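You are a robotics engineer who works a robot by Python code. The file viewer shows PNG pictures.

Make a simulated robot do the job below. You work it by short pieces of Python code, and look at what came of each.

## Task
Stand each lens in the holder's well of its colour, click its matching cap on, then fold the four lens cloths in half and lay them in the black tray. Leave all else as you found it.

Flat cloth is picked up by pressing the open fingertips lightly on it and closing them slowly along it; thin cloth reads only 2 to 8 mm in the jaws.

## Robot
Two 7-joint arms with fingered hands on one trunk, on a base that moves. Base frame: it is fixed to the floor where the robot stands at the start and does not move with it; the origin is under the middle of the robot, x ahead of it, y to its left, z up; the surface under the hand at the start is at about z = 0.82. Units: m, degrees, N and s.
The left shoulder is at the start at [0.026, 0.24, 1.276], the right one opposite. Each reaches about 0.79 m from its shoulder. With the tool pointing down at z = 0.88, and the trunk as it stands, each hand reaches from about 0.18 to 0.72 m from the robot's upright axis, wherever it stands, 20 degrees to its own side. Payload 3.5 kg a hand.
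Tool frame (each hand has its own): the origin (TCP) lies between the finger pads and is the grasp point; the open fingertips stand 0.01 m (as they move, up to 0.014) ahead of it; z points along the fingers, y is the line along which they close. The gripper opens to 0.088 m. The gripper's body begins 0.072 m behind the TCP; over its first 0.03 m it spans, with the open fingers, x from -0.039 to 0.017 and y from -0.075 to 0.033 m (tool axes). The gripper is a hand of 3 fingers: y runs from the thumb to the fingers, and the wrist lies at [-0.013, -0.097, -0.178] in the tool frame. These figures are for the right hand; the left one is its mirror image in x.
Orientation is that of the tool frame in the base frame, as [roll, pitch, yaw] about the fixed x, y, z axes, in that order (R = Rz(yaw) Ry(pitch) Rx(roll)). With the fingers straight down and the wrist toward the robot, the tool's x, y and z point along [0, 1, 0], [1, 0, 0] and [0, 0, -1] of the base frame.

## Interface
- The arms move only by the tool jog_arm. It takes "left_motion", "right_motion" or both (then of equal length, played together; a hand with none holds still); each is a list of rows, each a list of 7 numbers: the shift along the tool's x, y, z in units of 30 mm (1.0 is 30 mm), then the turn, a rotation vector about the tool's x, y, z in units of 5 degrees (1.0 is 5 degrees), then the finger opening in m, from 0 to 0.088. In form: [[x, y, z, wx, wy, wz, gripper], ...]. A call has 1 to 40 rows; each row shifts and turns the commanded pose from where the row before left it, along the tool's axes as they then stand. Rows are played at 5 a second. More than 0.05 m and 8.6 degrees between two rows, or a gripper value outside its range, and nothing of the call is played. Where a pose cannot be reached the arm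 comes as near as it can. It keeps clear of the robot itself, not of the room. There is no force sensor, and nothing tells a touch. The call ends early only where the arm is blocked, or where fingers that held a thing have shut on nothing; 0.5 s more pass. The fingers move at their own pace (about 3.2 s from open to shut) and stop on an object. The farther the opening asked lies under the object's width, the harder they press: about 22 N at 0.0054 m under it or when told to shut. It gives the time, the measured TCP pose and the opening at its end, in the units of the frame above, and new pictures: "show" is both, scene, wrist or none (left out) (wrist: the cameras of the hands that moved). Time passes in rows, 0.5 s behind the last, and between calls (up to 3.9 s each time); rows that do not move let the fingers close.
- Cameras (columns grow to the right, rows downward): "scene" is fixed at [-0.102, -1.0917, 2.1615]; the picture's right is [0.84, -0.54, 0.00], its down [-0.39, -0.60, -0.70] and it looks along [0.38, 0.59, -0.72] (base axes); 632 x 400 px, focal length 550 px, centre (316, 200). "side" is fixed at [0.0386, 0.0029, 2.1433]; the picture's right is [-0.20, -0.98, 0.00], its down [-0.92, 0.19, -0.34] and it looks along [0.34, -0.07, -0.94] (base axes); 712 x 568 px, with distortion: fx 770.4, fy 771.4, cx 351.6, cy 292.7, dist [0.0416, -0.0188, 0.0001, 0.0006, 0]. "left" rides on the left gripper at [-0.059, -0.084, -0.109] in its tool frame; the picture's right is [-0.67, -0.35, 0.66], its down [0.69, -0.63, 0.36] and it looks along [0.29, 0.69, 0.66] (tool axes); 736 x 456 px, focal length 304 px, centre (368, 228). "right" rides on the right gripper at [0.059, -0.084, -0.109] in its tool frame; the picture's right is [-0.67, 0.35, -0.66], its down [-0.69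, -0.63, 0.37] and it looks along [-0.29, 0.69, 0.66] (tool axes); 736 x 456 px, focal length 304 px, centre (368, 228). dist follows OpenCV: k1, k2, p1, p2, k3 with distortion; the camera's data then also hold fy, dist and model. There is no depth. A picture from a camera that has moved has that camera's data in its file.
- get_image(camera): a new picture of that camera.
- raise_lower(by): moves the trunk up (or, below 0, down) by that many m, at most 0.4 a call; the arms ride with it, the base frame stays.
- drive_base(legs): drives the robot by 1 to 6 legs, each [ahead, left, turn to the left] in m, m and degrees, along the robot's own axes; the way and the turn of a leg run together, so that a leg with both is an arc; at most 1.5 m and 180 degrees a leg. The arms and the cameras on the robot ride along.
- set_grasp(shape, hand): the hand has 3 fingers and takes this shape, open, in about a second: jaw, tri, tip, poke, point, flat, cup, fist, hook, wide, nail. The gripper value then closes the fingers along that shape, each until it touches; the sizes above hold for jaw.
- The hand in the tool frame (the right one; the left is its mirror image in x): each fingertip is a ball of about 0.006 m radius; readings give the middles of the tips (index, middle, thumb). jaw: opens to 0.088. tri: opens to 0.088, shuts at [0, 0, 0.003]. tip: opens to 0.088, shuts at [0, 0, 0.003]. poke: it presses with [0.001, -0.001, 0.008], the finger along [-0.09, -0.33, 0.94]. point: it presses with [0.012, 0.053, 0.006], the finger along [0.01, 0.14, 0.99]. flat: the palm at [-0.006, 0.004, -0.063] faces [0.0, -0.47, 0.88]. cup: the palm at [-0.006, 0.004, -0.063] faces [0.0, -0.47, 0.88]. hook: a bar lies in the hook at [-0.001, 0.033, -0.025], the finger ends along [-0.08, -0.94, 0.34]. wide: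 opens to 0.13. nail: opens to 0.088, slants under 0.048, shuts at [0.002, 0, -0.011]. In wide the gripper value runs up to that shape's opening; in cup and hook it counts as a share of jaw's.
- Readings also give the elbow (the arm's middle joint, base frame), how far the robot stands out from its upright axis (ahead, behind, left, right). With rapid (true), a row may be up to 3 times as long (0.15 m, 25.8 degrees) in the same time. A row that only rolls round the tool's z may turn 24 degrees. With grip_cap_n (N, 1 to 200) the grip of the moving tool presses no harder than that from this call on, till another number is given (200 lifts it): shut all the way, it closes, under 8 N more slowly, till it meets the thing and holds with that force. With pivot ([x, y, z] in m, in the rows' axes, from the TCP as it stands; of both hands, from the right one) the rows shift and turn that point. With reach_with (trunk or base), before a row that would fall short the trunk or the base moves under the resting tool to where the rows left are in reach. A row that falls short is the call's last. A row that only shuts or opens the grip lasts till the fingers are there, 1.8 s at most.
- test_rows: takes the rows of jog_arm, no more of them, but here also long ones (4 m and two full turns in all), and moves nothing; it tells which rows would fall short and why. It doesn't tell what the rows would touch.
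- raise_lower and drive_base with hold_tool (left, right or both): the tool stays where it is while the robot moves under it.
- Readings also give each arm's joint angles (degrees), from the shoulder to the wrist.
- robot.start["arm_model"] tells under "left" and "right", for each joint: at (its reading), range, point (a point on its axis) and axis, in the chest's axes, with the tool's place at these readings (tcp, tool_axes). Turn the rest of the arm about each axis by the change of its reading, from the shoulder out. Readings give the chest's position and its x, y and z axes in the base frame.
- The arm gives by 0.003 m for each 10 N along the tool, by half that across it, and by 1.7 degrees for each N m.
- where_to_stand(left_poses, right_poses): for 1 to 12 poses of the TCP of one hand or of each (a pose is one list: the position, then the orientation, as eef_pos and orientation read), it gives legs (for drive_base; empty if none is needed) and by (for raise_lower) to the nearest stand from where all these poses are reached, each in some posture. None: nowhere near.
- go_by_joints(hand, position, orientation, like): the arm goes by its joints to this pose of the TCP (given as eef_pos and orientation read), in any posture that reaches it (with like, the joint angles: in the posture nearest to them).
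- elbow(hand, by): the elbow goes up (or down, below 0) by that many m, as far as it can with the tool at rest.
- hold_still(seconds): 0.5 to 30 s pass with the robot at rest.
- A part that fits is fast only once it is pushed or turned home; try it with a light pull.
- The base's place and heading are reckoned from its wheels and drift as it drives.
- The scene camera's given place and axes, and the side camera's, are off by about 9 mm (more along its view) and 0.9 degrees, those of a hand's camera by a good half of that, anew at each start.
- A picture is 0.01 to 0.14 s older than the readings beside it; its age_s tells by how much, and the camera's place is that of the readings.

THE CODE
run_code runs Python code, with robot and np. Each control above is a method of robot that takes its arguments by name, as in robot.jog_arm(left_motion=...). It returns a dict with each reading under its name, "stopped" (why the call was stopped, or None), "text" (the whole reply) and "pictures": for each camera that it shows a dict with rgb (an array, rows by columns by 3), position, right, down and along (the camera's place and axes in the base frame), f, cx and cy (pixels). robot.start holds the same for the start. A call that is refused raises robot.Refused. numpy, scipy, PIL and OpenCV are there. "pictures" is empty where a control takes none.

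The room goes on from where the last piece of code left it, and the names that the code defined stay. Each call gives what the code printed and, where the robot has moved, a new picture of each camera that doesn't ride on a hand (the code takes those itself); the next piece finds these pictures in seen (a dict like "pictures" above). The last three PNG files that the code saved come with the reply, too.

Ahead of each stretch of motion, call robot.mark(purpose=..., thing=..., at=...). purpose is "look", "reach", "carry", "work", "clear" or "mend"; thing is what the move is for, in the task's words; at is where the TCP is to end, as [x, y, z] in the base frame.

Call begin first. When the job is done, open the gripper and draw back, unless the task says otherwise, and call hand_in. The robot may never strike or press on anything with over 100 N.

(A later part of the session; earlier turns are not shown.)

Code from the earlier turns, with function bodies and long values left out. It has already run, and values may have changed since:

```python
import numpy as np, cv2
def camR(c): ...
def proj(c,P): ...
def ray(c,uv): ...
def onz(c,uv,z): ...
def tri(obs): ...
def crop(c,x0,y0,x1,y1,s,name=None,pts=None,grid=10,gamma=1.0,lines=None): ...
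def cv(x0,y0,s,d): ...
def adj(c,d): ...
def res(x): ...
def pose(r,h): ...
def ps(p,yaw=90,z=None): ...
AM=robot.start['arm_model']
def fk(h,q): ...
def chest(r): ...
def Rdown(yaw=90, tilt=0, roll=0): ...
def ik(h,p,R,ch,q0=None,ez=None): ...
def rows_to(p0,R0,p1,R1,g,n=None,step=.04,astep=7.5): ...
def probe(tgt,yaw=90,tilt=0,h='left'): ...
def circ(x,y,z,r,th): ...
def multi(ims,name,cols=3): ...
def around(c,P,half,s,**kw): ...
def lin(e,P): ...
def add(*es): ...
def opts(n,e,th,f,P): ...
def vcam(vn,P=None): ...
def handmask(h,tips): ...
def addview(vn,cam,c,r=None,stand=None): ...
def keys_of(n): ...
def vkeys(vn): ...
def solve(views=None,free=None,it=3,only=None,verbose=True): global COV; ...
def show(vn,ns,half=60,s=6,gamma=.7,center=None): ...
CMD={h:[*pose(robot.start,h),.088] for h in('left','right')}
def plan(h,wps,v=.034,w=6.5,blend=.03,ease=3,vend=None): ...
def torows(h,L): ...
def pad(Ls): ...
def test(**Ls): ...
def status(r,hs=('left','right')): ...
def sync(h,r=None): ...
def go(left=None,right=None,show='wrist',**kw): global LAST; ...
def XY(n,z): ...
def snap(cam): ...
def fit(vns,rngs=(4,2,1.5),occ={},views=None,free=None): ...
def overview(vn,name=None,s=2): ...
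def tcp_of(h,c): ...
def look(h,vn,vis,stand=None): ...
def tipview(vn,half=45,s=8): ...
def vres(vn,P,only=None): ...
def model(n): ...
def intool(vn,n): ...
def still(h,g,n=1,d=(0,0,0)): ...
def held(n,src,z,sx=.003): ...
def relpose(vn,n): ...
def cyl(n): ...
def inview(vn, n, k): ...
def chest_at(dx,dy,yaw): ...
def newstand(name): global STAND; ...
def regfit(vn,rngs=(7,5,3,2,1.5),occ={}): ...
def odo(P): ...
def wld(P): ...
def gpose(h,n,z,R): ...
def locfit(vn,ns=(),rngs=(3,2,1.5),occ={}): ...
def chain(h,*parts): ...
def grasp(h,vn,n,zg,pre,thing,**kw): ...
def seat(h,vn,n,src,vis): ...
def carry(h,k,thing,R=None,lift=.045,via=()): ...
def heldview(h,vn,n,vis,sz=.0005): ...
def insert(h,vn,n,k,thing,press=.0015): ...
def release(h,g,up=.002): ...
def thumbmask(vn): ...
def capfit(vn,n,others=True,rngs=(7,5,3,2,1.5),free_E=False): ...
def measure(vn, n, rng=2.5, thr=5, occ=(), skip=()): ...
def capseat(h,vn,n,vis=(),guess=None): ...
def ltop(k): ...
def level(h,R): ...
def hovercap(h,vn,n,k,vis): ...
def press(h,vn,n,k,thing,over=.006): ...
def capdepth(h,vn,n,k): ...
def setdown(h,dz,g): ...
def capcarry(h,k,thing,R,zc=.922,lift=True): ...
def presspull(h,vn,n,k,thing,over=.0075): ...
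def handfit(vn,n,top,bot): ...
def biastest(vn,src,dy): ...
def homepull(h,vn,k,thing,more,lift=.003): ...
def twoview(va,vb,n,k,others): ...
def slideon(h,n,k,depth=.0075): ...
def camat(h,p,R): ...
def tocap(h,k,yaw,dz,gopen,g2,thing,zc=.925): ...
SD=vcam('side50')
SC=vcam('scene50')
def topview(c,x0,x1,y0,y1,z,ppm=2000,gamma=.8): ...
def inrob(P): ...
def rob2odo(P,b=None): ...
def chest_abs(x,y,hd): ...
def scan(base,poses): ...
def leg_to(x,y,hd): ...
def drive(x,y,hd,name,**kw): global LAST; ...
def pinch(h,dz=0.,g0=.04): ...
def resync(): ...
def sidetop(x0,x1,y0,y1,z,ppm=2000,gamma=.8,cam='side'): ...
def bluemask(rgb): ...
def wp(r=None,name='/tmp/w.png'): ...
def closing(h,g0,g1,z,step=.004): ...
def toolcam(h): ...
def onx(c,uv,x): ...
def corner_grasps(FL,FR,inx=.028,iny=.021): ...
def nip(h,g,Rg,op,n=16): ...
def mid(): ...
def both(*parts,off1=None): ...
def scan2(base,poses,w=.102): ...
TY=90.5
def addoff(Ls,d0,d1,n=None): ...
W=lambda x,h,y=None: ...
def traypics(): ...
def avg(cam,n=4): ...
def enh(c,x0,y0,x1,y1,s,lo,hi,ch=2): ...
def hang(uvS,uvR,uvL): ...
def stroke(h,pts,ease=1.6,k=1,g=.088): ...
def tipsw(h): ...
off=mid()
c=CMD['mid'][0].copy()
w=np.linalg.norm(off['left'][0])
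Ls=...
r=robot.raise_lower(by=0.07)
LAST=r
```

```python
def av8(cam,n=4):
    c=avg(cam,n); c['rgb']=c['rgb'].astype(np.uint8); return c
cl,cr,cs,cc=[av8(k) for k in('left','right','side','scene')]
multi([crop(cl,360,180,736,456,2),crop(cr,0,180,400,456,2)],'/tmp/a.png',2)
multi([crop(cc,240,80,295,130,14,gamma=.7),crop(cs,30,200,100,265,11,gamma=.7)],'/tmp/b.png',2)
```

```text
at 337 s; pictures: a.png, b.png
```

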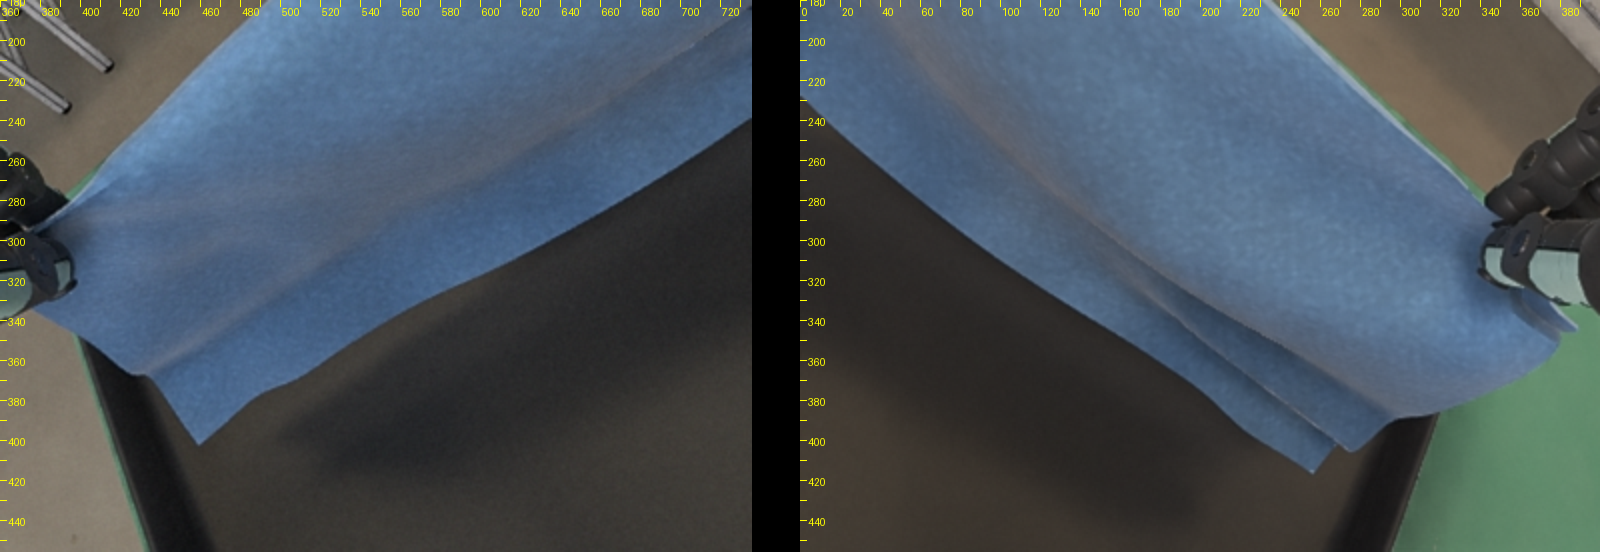

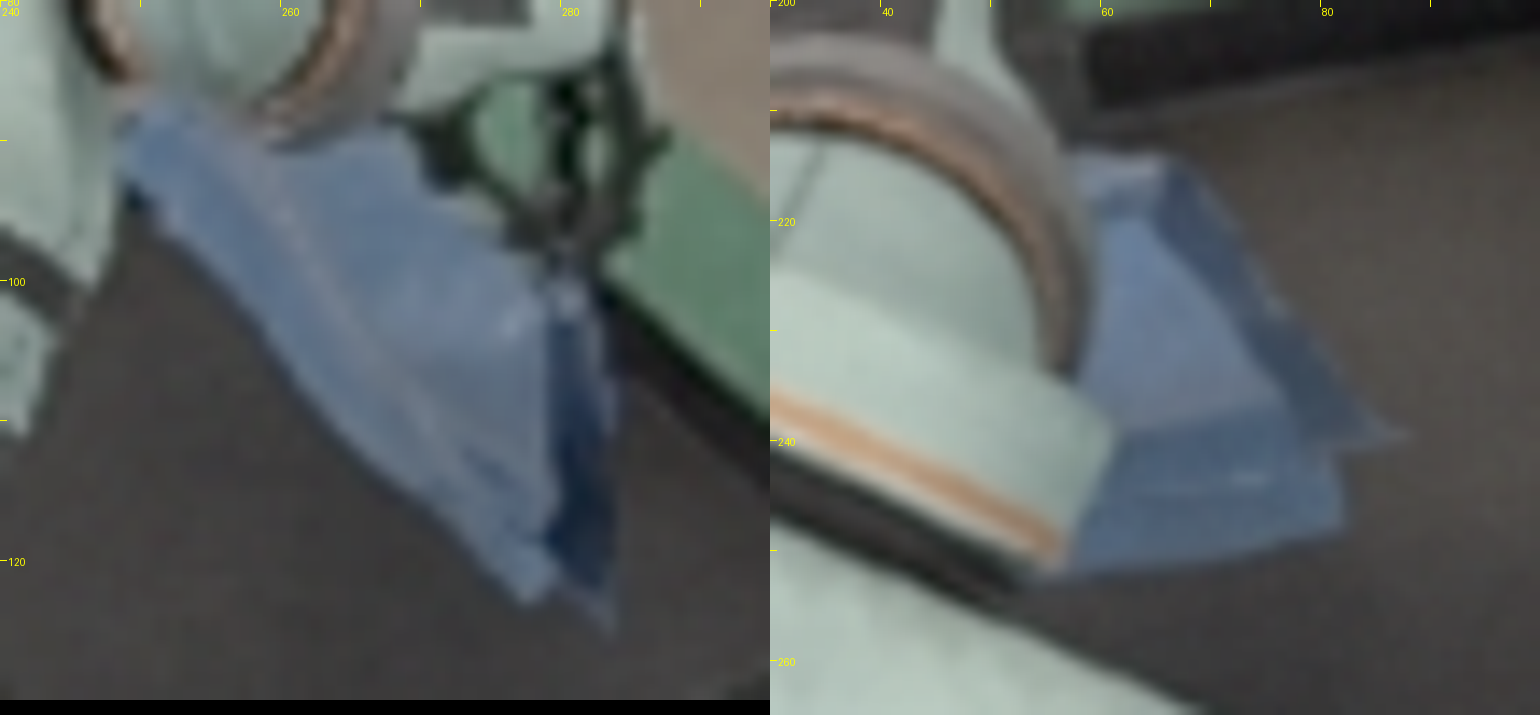

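```python
look('left','hL1',[]); look('right','hR1',[])
vl,vr=vcam('hL1'),vcam('hR1')
A=tri([(SC,(277.8,123.2)),(SD,(82.3,248))]); A2=tri([(SC,(277.8,123.2)),(SD,(82.3,248)),(vr,(256.5,416))]); B=tri([(SC,(283.6,125.3)),(SD,(88,239.5))])
print(A,A2,B, proj(vr,A),proj(vr,B))
C=tri([(SC,(248,91)),(vl,(459,402))]); print(C,proj(SC,C),proj(vl,C))
print(wld(pose(LAST,'left')[0]),wld(pose(LAST,'right')[0]))
```

```text
hL1 tcp [0.7076 0.5819 0.968 ] minus cmd mm [ 0.5  0.3 -0.8] deg [-0.02 -0.26  0.09]
hR1 tcp [0.7084 0.3848 0.9686] minus cmd mm [ 0.5  0.1 -0.4] deg [ 0.04 -0.14 -0.05]
[0.6791 0.3737 0.8688] [0.6792 0.3729 0.87  ] [0.7003 0.3664 0.8543] [[251.9157 418.1162]] [[266.2156 393.9262]]
[0.6867 0.6154 0.8757] [[248.407   90.7673]] [[460.474 405.504]]
[0.7083 0.5888 0.9657] [0.7091 0.3917 0.9662]
at 337 s; pictures: none, as the robot has not moved
```

```python
resync(); off=mid(); print(CMD['mid'][0],off['left'][0],off['right'][0]); w=.0988
def Tt(t): return Rdown(TY,t)
Ls=both(([(W(.768,.143),Tt(33),0,.014),(W(.768,.118),Tt(36),0,.009),(W(.742,.092),Tt(33),0,.009),(W(.70,.066),Tt(30),0,.01),(W(.66,.038),Tt(26),0,.01),(W(.632,.016),Tt(22),0,.008)],dict(ease=2)),off1={'left':[w,0,0],'right':[-w,0,0]})
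print(test(**Ls))
for h in Ls: print(h,Ls[h][-1][0], len(Ls[h]))
scan2
```

```text
[0.7076 0.4831 0.9689] [0.0985 0.0002 0.0006] [-0.0985 -0.0002 -0.0006]
([28, 28], ['every row is in reach'])
left [0.6311 0.5878 0.8405] 28
right [0.6329 0.3902 0.8405] 28
at 337 s; pictures: scene, side
```

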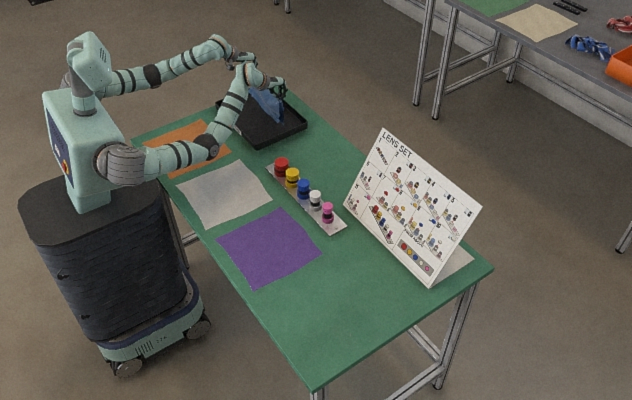

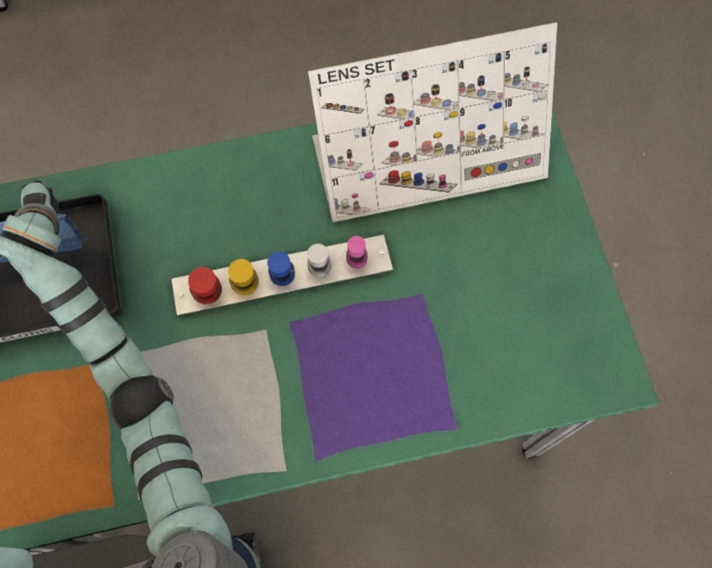

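```python
Ls=both(([(W(.772,.143),Tt(35),0,.014),(W(.777,.112),Tt(38),0,.009),(W(.757,.095),Tt(35),0,.009),(W(.715,.083),Tt(30),0,.011),(W(.672,.063),Tt(24),0,.011),(W(.634,.037),Tt(17),0,.01),(W(.607,.015),Tt(12),0,.008)],dict(ease=2)),off1={'left':[w,0,0],'right':[-w,0,0]})
print(test(**Ls))
ch=chest_abs(*LAST['robot x, y, heading'])
for h in Ls:
    q=LAST[h+'_joint angles']
    for i in range(0,len(Ls[h]),4):
        q,e,el=ik(h,Ls[h][i][0],Ls[h][i][1],ch,q); print(h[0],i,round(e,1),q.round(0),el.round(3))
```

```text
([30, 30], ['every row is in reach'])
l 0 0.0 [ 75.  31. -27.  73.  52. -91.  62.] [0.357 0.74  1.005]
l 4 0.0 [ 72.  32. -32.  69.  28. -63.  62.] [0.351 0.745 0.993]
l 8 0.0 [ 69.  30. -34.  66.  15. -52.  67.] [0.344 0.742 0.974]
l 12 0.0 [ 65.  31. -33.  74.  19. -60.  67.] [0.331 0.756 0.956]
l 16 0.0 [ 60.  33. -32.  85.  26. -71.  68.] [0.315 0.772 0.94 ]
l 20 0.0 [ 56.  34. -30.  93.  33. -80.  70.] [0.301 0.782 0.925]
l 24 0.0 [ 52.  34. -30.  97.  38. -88.  72.] [0.289 0.787 0.913]
l 28 0.0 [ 50.  34. -30. 100.  42. -93.  74.] [0.279 0.79  0.904]
r 0 0.0 [ 78.   1.  -0.  62.  20. -92.  48.] [0.345 0.269 0.985]
r 4 0.0 [ 76.   5. -11.  56.   5. -62.  50.] [0.345 0.25  0.977]
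r 8 0.0 [ 73.   5. -15.  52.  -6. -50.  56.] [0.34  0.247 0.964]
r 12 0.0 [ 67.   4. -14.  62.  -2. -58.  54.] [0.324 0.242 0.936]
r 16 0.0 [ 61.   2. -12.  74.   4. -70.  51.] [0.303 0.244 0.906]
r 20 0.0 [ 56.  -1. -11.  82.   7. -80.  50.] [0.281 0.25  0.885]
r 24 0.0 [ 52.  -4. -10.  87.  10. -88.  49.] [0.263 0.259 0.87 ]
r 28 0.0 [ 49.  -6.  -9.  89.  12. -93.  49.] [0.248 0.266 0.86 ]
at 337 s; pictures: scene, side
```

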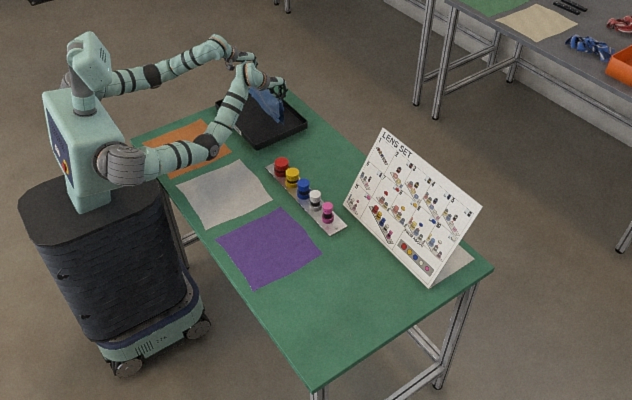

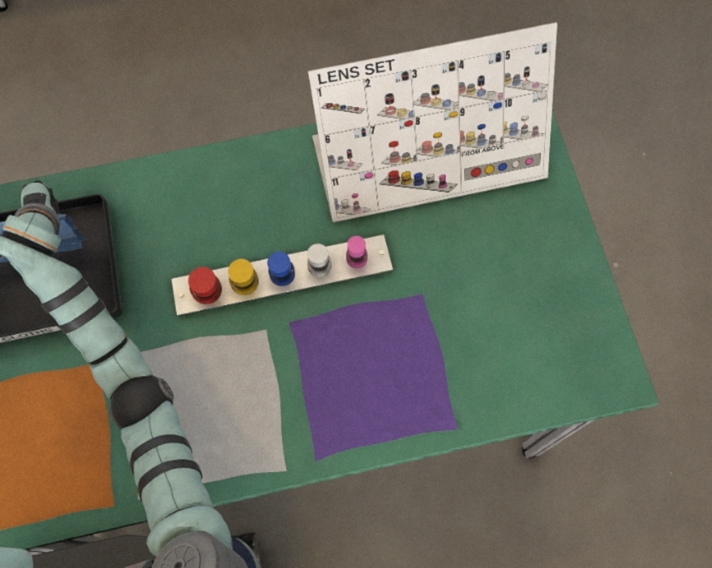

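```python
t=robot.test_rows(**{h+'_motion':torows(h,L) for h,L in Ls.items()}); print({k:v for k,v in t.items() if k!='pictures'})
# swivel ranges
for h in ('right','left'):
  for i in (0,8,16,29):
    q=LAST[h+'_joint angles']
    out=[]
    for ez in(.95,1.0,1.05,1.1,1.15):
        q2,e,el=ik(h,Ls[h][i][0],Ls[h][i][1],ch,q,ez=ez); q=q2; out.append((ez,round(e,1),q2.round(0).tolist(),el.round(2).tolist()))
    print(h,i); [print('   ',o) for o in out]
print(AM['right']['range'],AM['left']['range'])
```

```text
{'stopped': None, 'text': 'every row is in reach\nleft fingertips at the last pose, as now bent (base frame): [[0.608, 0.583, 0.836], [0.61, 0.597, 0.836], [0.597, 0.589, 0.835]]\nright fingertips at the last pose, as now bent (base frame): [[0.612, 0.395, 0.836], [0.611, 0.381, 0.835], [0.602, 0.39, 0.834]]', 'every row is in reach': '', 'left fingertips at the last pose, as now bent (base frame)': [[0.608, 0.583, 0.836], [0.61, 0.597, 0.836], [0.597, 0.589, 0.835]], 'right fingertips at the last pose, as now bent (base frame)': [[0.612, 0.395, 0.836], [0.611, 0.381, 0.835], [0.602, 0.39, 0.834]]}
right 0
    (0.95, np.float64(0.0), [78.0, -4.0, 8.0, 62.0, 13.0, -91.0, 43.0], [0.34, 0.29, 0.98])
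    (1.0, np.float64(0.0), [79.0, 10.0, -16.0, 62.0, 34.0, -92.0, 58.0], [0.36, 0.23, 1.0])
    (1.05, np.float64(0.0), [87.0, 24.0, -44.0, 63.0, 54.0, -85.0, 73.0], [0.37, 0.18, 1.05])
    (1.1, np.float64(0.0), [96.0, 31.0, -66.0, 63.0, 66.0, -76.0, 80.0], [0.38, 0.17, 1.1])
    (1.15, np.float64(0.0), [107.0, 34.0, -88.0, 63.0, 76.0, -64.0, 85.0], [0.37, 0.17, 1.15])
right 8
    (0.95, np.float64(0.0), [73.0, -2.0, 0.0, 52.0, -14.0, -46.0, 44.0], [0.33, 0.27, 0.96])
    (1.0, np.float64(0.0), [79.0, 16.0, -42.0, 52.0, 8.0, -53.0, 76.0], [0.36, 0.21, 1.0])
    (1.05, np.float64(0.0), [89.0, 24.0, -70.0, 53.0, 21.0, -53.0, 96.0], [0.37, 0.19, 1.05])
    (1.1, np.float64(0.0), [101.0, 25.0, -96.0, 53.0, 32.0, -50.0, 112.0], [0.38, 0.2, 1.1])
    (1.15, np.float64(0.0), [114.0, 20.0, -128.0, 53.0, 42.0, -42.0, 133.0], [0.37, 0.24, 1.15])
right 16
    (0.95, np.float64(0.0), [68.0, 18.0, -37.0, 74.0, 19.0, -74.0, 74.0], [0.34, 0.18, 0.95])
    (1.0, np.float64(0.0), [77.0, 28.0, -56.0, 75.0, 29.0, -73.0, 90.0], [0.35, 0.15, 1.0])
    (1.05, np.float64(0.0), [87.0, 32.0, -74.0, 75.0, 36.0, -70.0, 102.0], [0.37, 0.15, 1.05])
    (1.1, np.float64(0.0), [98.0, 34.0, -92.0, 75.0, 41.0, -65.0, 114.0], [0.37, 0.15, 1.1])
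    (1.15, np.float64(0.0), [110.0, 31.0, -111.0, 75.0, 45.0, -58.0, 126.0], [0.37, 0.18, 1.15])
right 29
    (0.95, np.float64(0.0), [66.0, 27.0, -50.0, 91.0, 44.0, -94.0, 91.0], [0.33, 0.13, 0.95])
    (1.0, np.float64(0.0), [76.0, 34.0, -64.0, 91.0, 50.0, -88.0, 101.0], [0.35, 0.12, 1.0])
    (1.05, np.float64(0.0), [86.0, 37.0, -79.0, 91.0, 54.0, -81.0, 109.0], [0.36, 0.12, 1.05])
    (1.1, np.float64(0.0), [97.0, 38.0, -94.0, 91.0, 57.0, -74.0, 117.0], [0.37, 0.13, 1.1])
    (1.15, np.float64(0.0), [109.0, 35.0, -111.0, 91.0, 59.0, -64.0, 125.0], [0.37, 0.16, 1.15])
left 0
    (0.95, np.float64(0.0), [71.0, 8.0, 6.0, 73.0, 27.0, -97.0, 41.0], [0.35, 0.65, 0.96])
    (1.0, np.float64(0.0), [74.0, 29.0, -24.0, 73.0, 50.0, -92.0, 61.0], [0.36, 0.73, 1.0])
    (1.05, np.float64(0.0), [82.0, 40.0, -45.0, 74.0, 61.0, -83.0, 70.0], [0.36, 0.77, 1.05])
    (1.1, np.float64(0.0), [91.0, 47.0, -65.0, 74.0, 68.0, -73.0, 76.0], [0.36, 0.78, 1.1])
    (1.15, np.float64(0.0), [103.0, 50.0, -86.0, 74.0, 74.0, -62.0, 81.0], [0.36, 0.78, 1.15])
left 8
    (0.95, np.float64(0.0), [66.0, 23.0, -22.0, 66.0, 11.0, -52.0, 56.0], [0.34, 0.72, 0.95])
    (1.0, np.float64(0.0), [74.0, 35.0, -46.0, 66.0, 18.0, -52.0, 77.0], [0.35, 0.76, 1.0])
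    (1.05, np.float64(0.0), [83.0, 42.0, -68.0, 67.0, 22.0, -50.0, 94.0], [0.36, 0.77, 1.05])
    (1.1, np.float64(0.0), [95.0, 44.0, -91.0, 67.0, 25.0, -48.0, 111.0], [0.37, 0.76, 1.1])
    (1.15, np.float64(0.0), [108.0, 41.0, -116.0, 67.0, 27.0, -44.0, 130.0], [0.37, 0.73, 1.15])
left 16
    (0.95, np.float64(0.0), [61.0, 35.0, -35.0, 85.0, 27.0, -70.0, 72.0], [0.32, 0.78, 0.95])
    (1.0, np.float64(0.0), [70.0, 44.0, -52.0, 86.0, 32.0, -68.0, 85.0], [0.33, 0.8, 1.0])
    (1.05, np.float64(0.0), [80.0, 49.0, -70.0, 86.0, 34.0, -64.0, 97.0], [0.34, 0.81, 1.05])
    (1.1, np.float64(0.0), [92.0, 52.0, -88.0, 86.0, 36.0, -60.0, 110.0], [0.35, 0.8, 1.1])
    (1.15, np.float64(0.0), [105.0, 50.0, -109.0, 86.0, 36.0, -54.0, 123.0], [0.36, 0.78, 1.15])
left 29
    (0.95, np.float64(0.0), [57.0, 43.0, -43.0, 101.0, 47.0, -88.0, 84.0], [0.3, 0.82, 0.95])
    (1.0, np.float64(0.0), [66.0, 51.0, -57.0, 101.0, 50.0, -82.0, 93.0], [0.31, 0.84, 1.0])
    (1.05, np.float64(0.0), [77.0, 55.0, -73.0, 101.0, 51.0, -75.0, 102.0], [0.32, 0.84, 1.05])
    (1.1, np.float64(0.0), [90.0, 57.0, -91.0, 102.0, 51.0, -68.0, 110.0], [0.34, 0.83, 1.1])
    (1.15, np.float64(0.0), [104.0, 55.0, -110.0, 101.0, 50.0, -60.0, 120.0], [0.35, 0.8, 1.15])
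[[-66.0, 170.0], [-23.0, 147.0], [-147.0, 147.0], [2.0, 144.0], [-164.0, 164.0], [-164.0, 164.0], [-172.0, 172.0]] [[-66.0, 170.0], [-23.0, 147.0], [-147.0, 147.0], [2.0, 144.0], [-164.0, 164.0], [-164.0, 164.0], [-172.0, 172.0]]
at 337 s; pictures: scene, side
```

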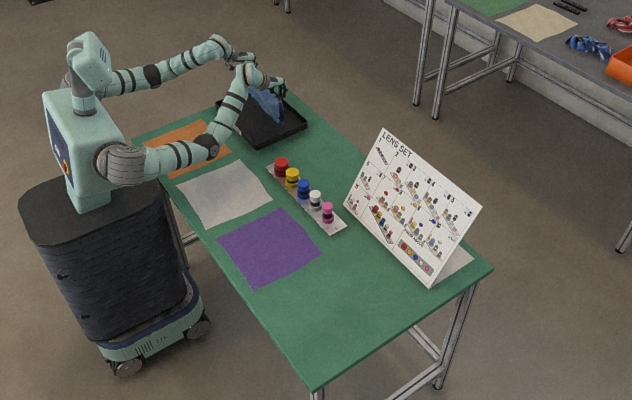

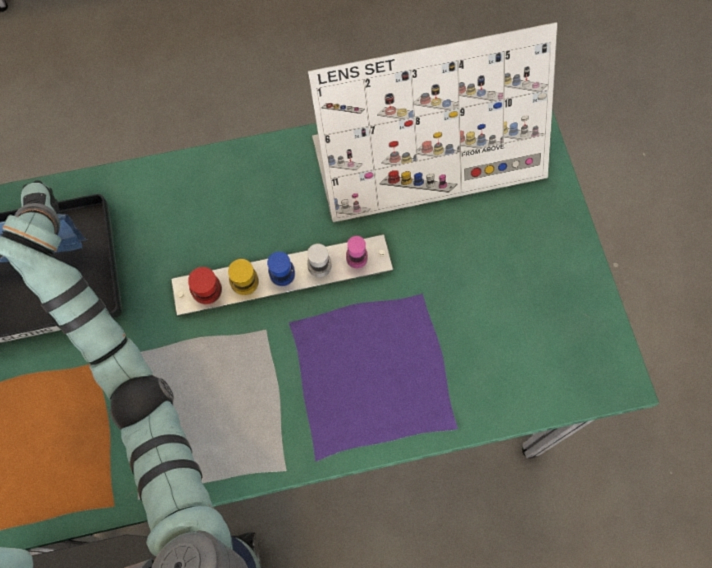

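```python
robot.mark(purpose='carry',thing='blue lens cloth',at=[0.607,0.489,0.84])
r=robot.elbow(hand='right',by=0.08); LAST=r; resync(); status(r)
full=both(([(W(.772,.143),Tt(35),0,.014),(W(.777,.112),Tt(38),0,.009),(W(.757,.095),Tt(35),0,.009),(W(.715,.083),Tt(30),0,.011),(W(.672,.063),Tt(24),0,.011),(W(.634,.037),Tt(17),0,.01),(W(.607,.015),Tt(12),0,.008)],dict(ease=2)),off1={'left':[w,0,0],'right':[-w,0,0]})
print(test(**full))
A_={h:full[h][:19] for h in full}; B_={h:full[h][19:] for h in full}
r=go(**A_); wp(r); traypics()
```

```text
t 338.5 stopped None base [-0.0221, 0.4349, -0.8] chest [0.0152, 0.4345, 1.0957]
  left [0.7073, 0.5815, 0.9682] [168.1, -0.2, 90.4] err mm [ 0.1 -0.1 -0.6] grip 0.0 elbow [0.353, 0.739, 1.008] q [74.9, 31.0, -26.7, 73.9, 53.2, -93.0, 63.0]
  right [0.7081, 0.3845, 0.9684] [167.8, 0.0, 90.3] err mm [ 0.  -0.2 -0.6] grip 0.0 elbow [0.369, 0.175, 1.066] q [89.7, 26.6, -50.5, 63.5, 58.9, -84.4, 75.7]
([30, 30], ['every row is in reach'])
t 343.0 stopped None base [-0.0221, 0.4349, -0.8] chest [0.015, 0.4346, 1.0954]
  left [0.6823, 0.5874, 0.8925] [154.4, 0.2, 90.8] err mm [-0.5 -0.3 -0.3] grip 0.0 elbow [0.303, 0.773, 0.929] q [57.0, 32.5, -29.5, 89.8, 29.0, -76.7, 68.8]
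  right [0.6842, 0.3903, 0.8926] [154.4, 0.3, 90.6] err mm [-0.2 -0.  -0.4] grip 0.0 elbow [0.348, 0.144, 0.995] q [75.9, 28.6, -56.0, 79.5, 32.6, -77.9, 90.8]
at 343 s; pictures: scene, side, w.png, tr.png
```

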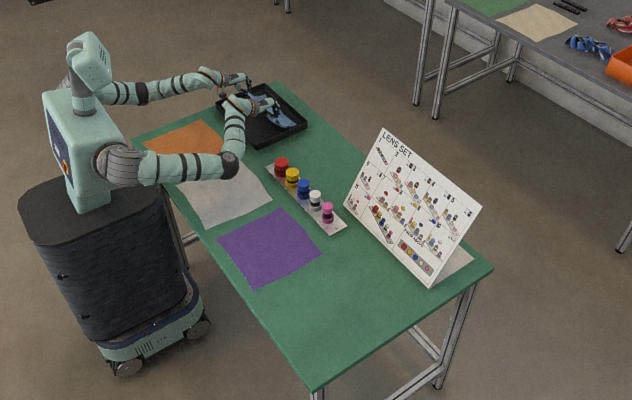

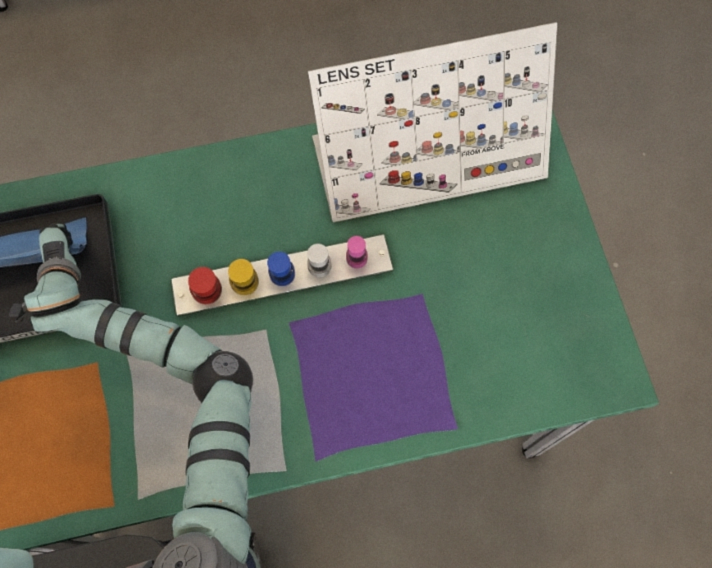

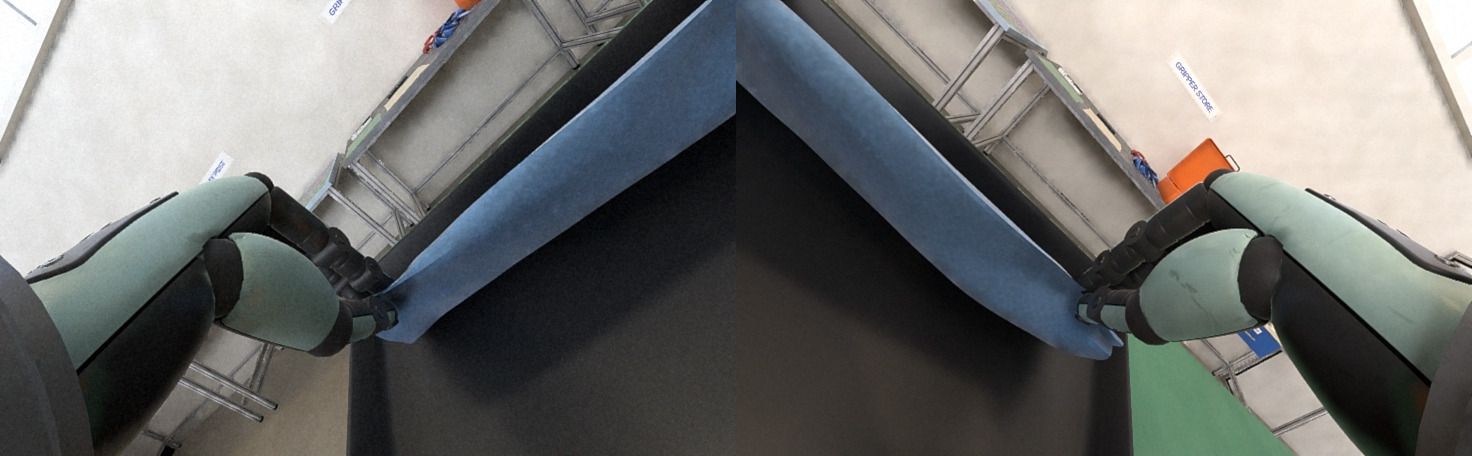

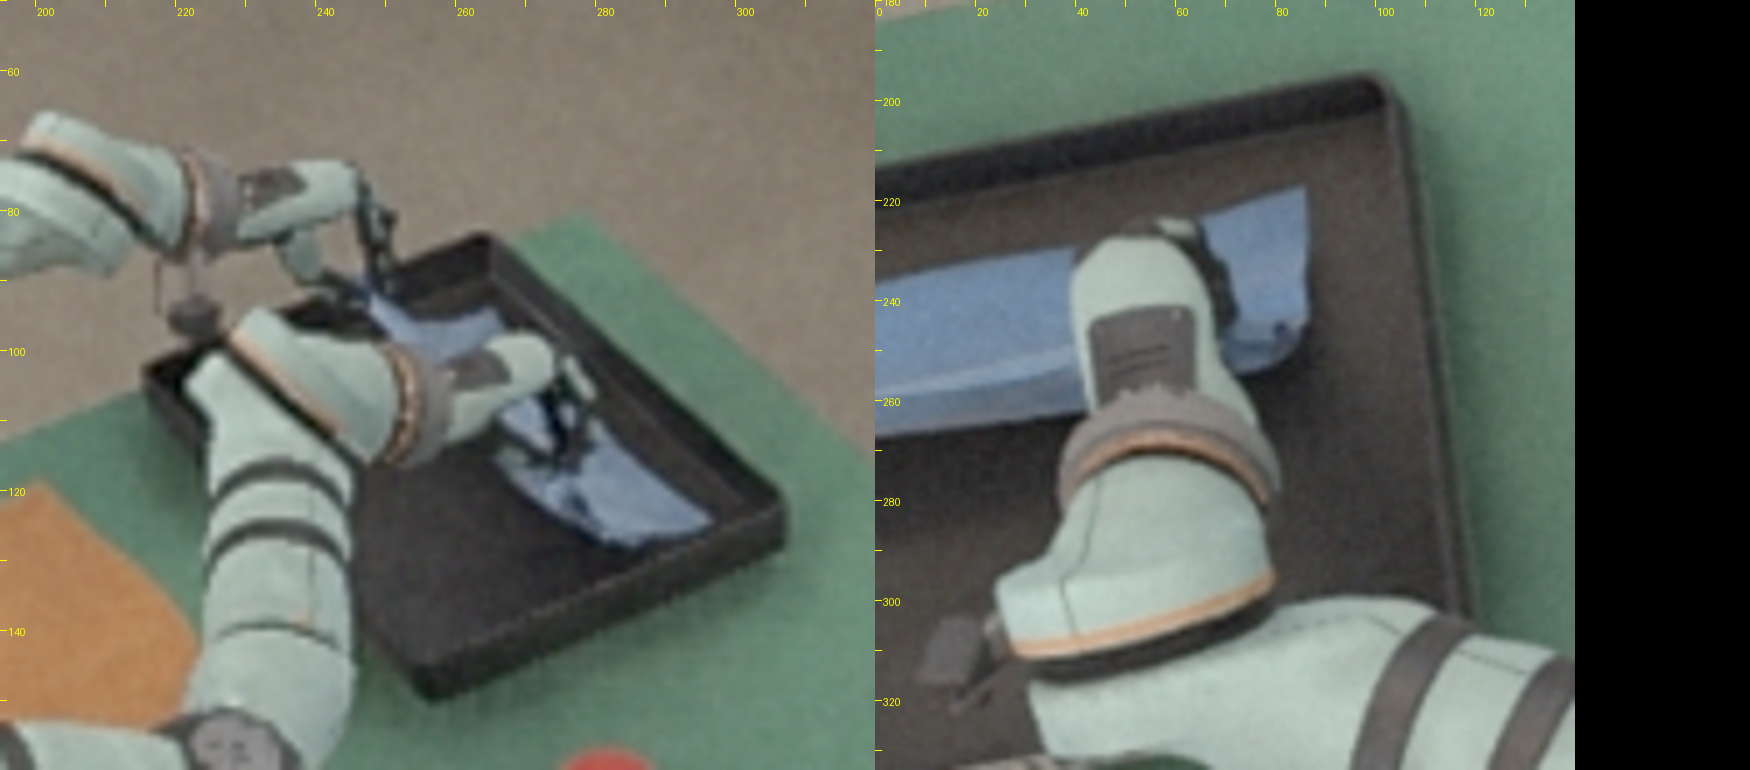

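```python
r=go(**B_); wp(r); traypics()
```

```text
t 345.7 stopped None base [-0.0221, 0.4349, -0.8] chest [0.0148, 0.4346, 1.0948]
  left [0.6058, 0.5868, 0.8393] [168.4, 0.2, 90.9] err mm [-0.3 -1.  -0.2] grip 0.0 elbow [0.275, 0.784, 0.901] q [49.5, 32.5, -28.1, 100.4, 42.4, -94.4, 73.3]
  right [0.607, 0.3904, 0.8399] [168.2, -0.2, 90.7] err mm [-0.9  0.2  0.4] grip 0.0 elbow [0.332, 0.126, 0.966] q [69.3, 30.0, -54.4, 91.1, 46.5, -92.6, 94.3]
at 346 s; pictures: scene, side, w.png, tr.png
```

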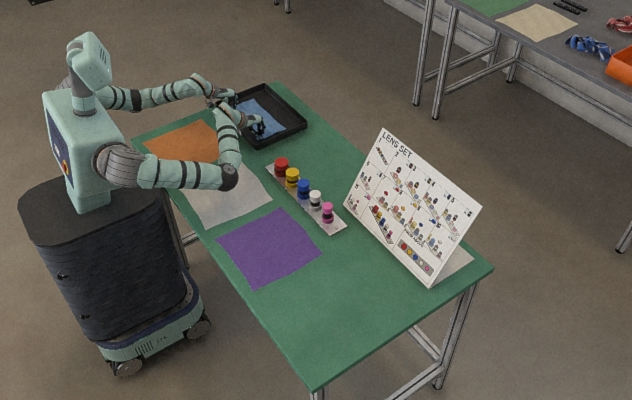

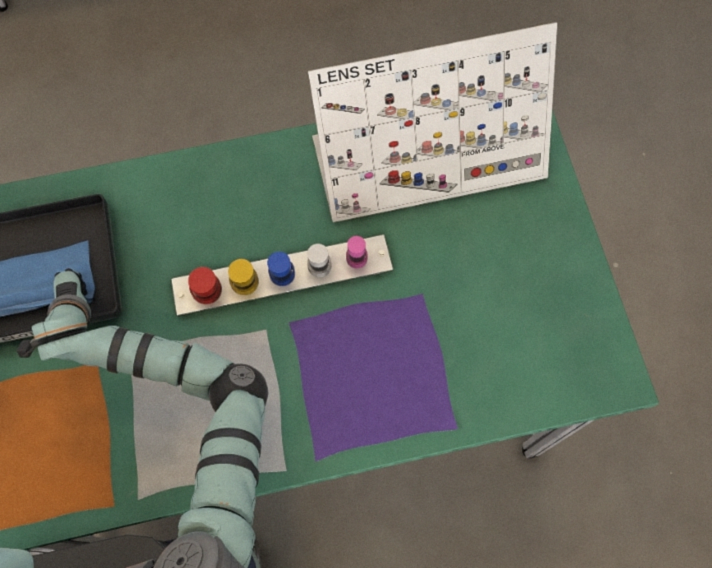

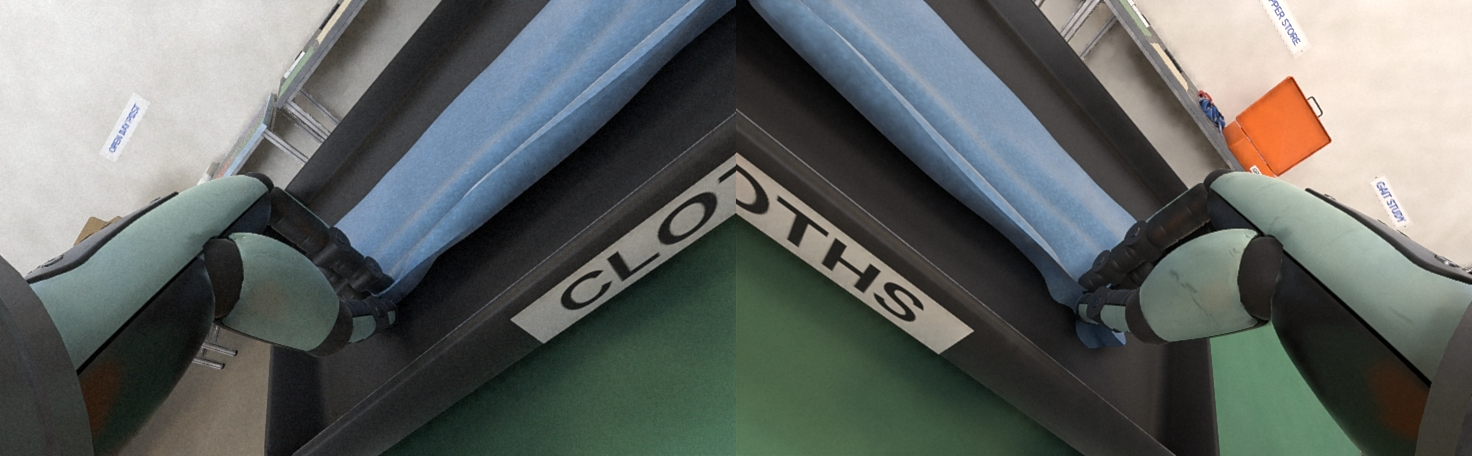

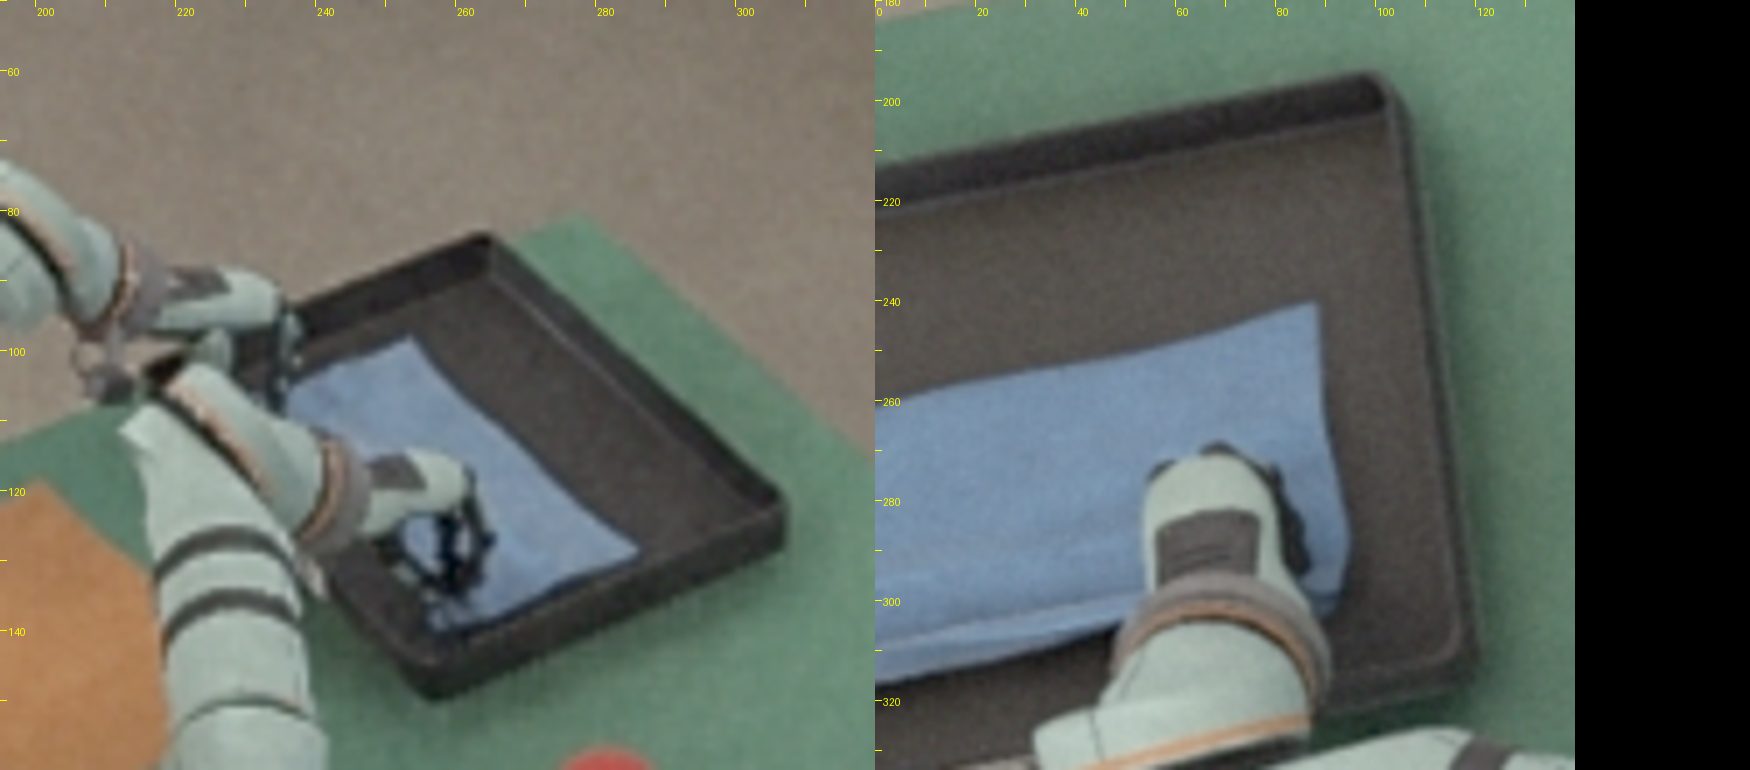

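```python
robot.mark(purpose='clear',thing='blue lens cloth',at=[0.60,0.489,0.96])
mid(); c=CMD['mid'][0].copy(); R=CMD['mid'][1]
Ls=both([(c+[0,0,.0005],R,.008),(c+[0,0,.001],R,.016),(c+[0,0,.002],R,.02),(c+[0,0,.003],R,.022)],([(c+[-.002,0,.02],None,.026,.006),(c+[-.005,0,.05],Tt(6),.036,.012)],dict(ease=2)))
print(test(**Ls))
r=go(**Ls); wp(r)
r=robot.raise_lower(by=0.075); LAST=r; resync(); status(r); wp(name='/tmp/w2.png'); traypics()
```

```text
([12, 12], ['every row is in reach'])
t 349.4 stopped None base [-0.0221, 0.4349, -0.8] chest [0.0151, 0.4346, 1.0948]
  left [0.601, 0.5867, 0.8896] [174.2, 0.4, 90.8] err mm [-0.1 -1.1  0.1] grip 0.0363 elbow [0.299, 0.772, 0.922] q [55.5, 31.3, -22.7, 100.5, 56.9, -110.4, 76.0]
  right [0.6026, 0.3896, 0.8899] [173.9, 0.1, 90.8] err mm [-0.3 -0.6  0.4] grip 0.0352 elbow [0.345, 0.133, 0.992] q [74.2, 30.0, -48.9, 91.1, 61.0, -103.2, 93.2]
t 350.9 stopped None base [-0.0222, 0.4349, -0.8] chest [-0.0139, 0.4349, 1.1744]
  left [0.6011, 0.5879, 0.963] [174.2, 0.1, 90.8] err mm [ 0.1  0.2 -1.3] grip 0.0363 elbow [0.271, 0.729, 0.989] q [50.3, 20.3, -15.0, 91.6, 46.8, -106.8, 63.0]
  right [0.6024, 0.3899, 0.963] [174.1, 0.1, 90.8] err mm [-0.4 -0.1 -1.8] grip 0.0352 elbow [0.299, 0.183, 1.027] q [61.8, 15.2, -31.6, 81.4, 46.4, -103.1, 75.7]
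at 351 s; pictures: scene, side, w.png, w2.png, tr.png
```

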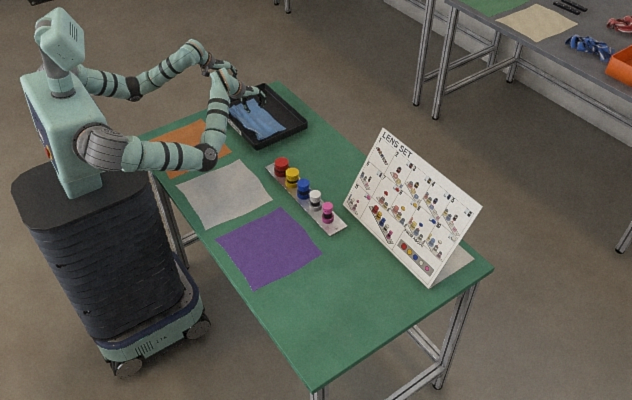

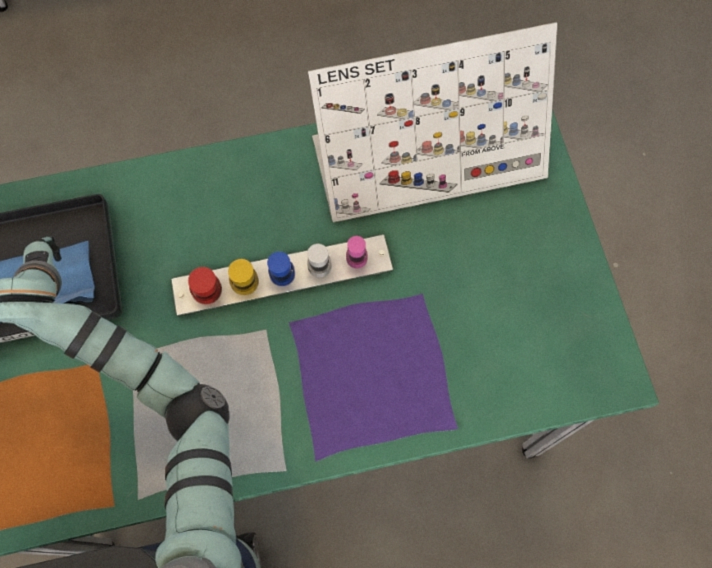

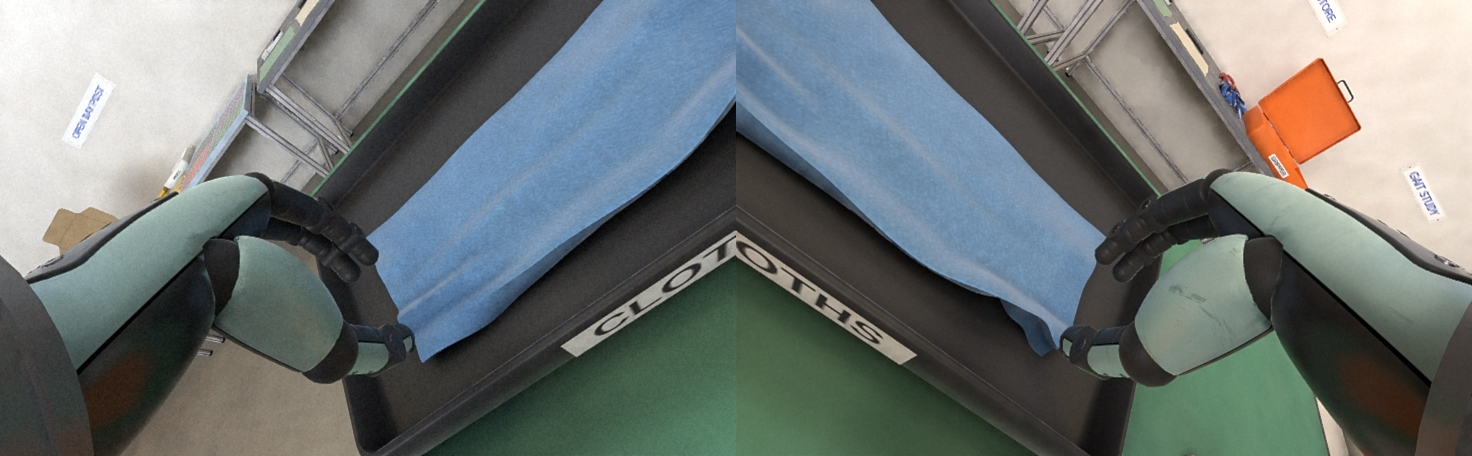

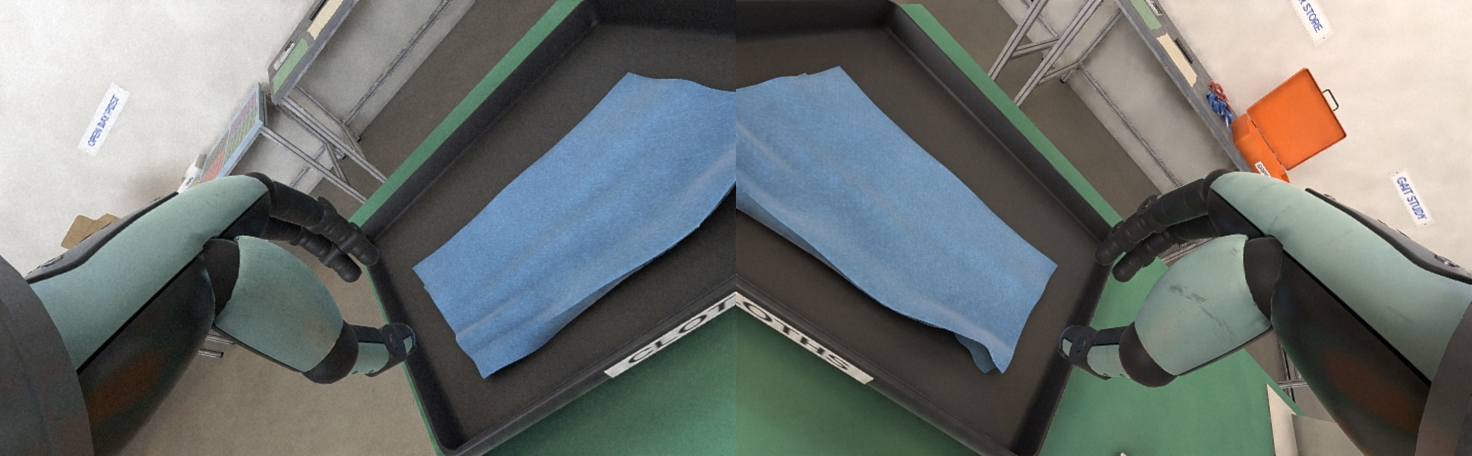

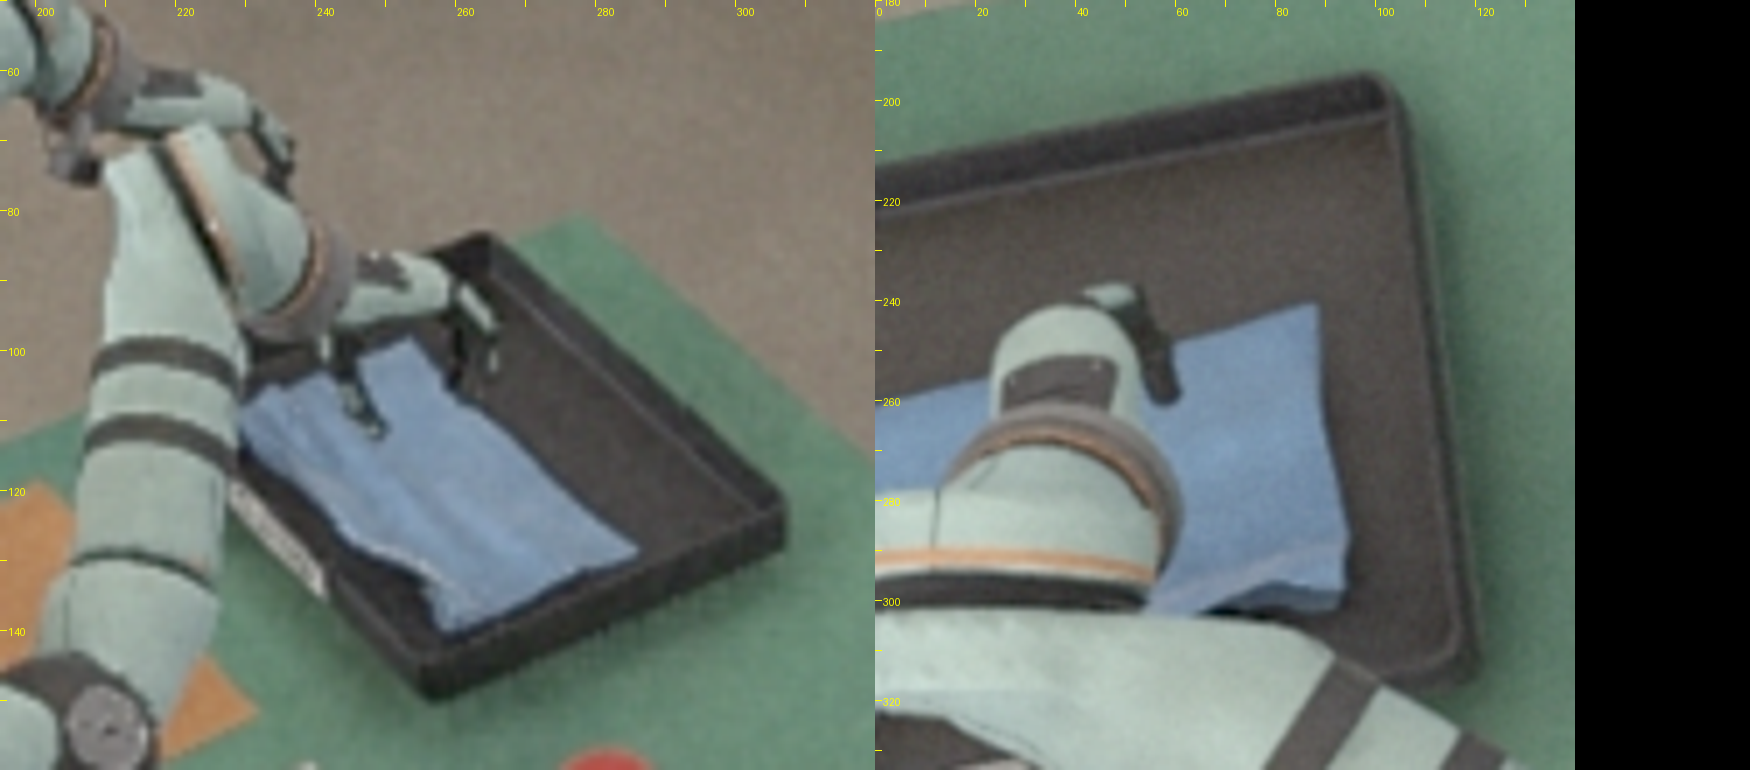

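```python
def tops(tag,x0,x1,y0,y1,z,ppm=2400,n=4,gamma=.8):
    ims=[]
    for h in('left','right'):
        look(h,tag+h[0],[]); c=vcam(tag+h[0]); c['rgb']=av8(h,n)['rgb']; ims.append(topview(c,x0,x1,y0,y1,z,ppm,gamma))
    multi(ims,'/tmp/top.png',2); return ims
tops('b9',.55,.79,.33,.66,.83);
multi([crop(av8('left'),400,240,500,390,6),crop(av8('right'),30,50,130,110,7),crop(av8('right'),200,250,330,390,6)],'/tmp/c.png',3)
```

```text
b9l tcp [0.6015 0.5879 0.9629] minus cmd mm [ 0.5  0.2 -1.4] deg [-0.    0.01 -0.03]
b9r tcp [0.6025 0.3898 0.9631] minus cmd mm [-0.2 -0.2 -1.7] deg [0.05 0.02 0.05]
at 351 s; pictures: top.png
```

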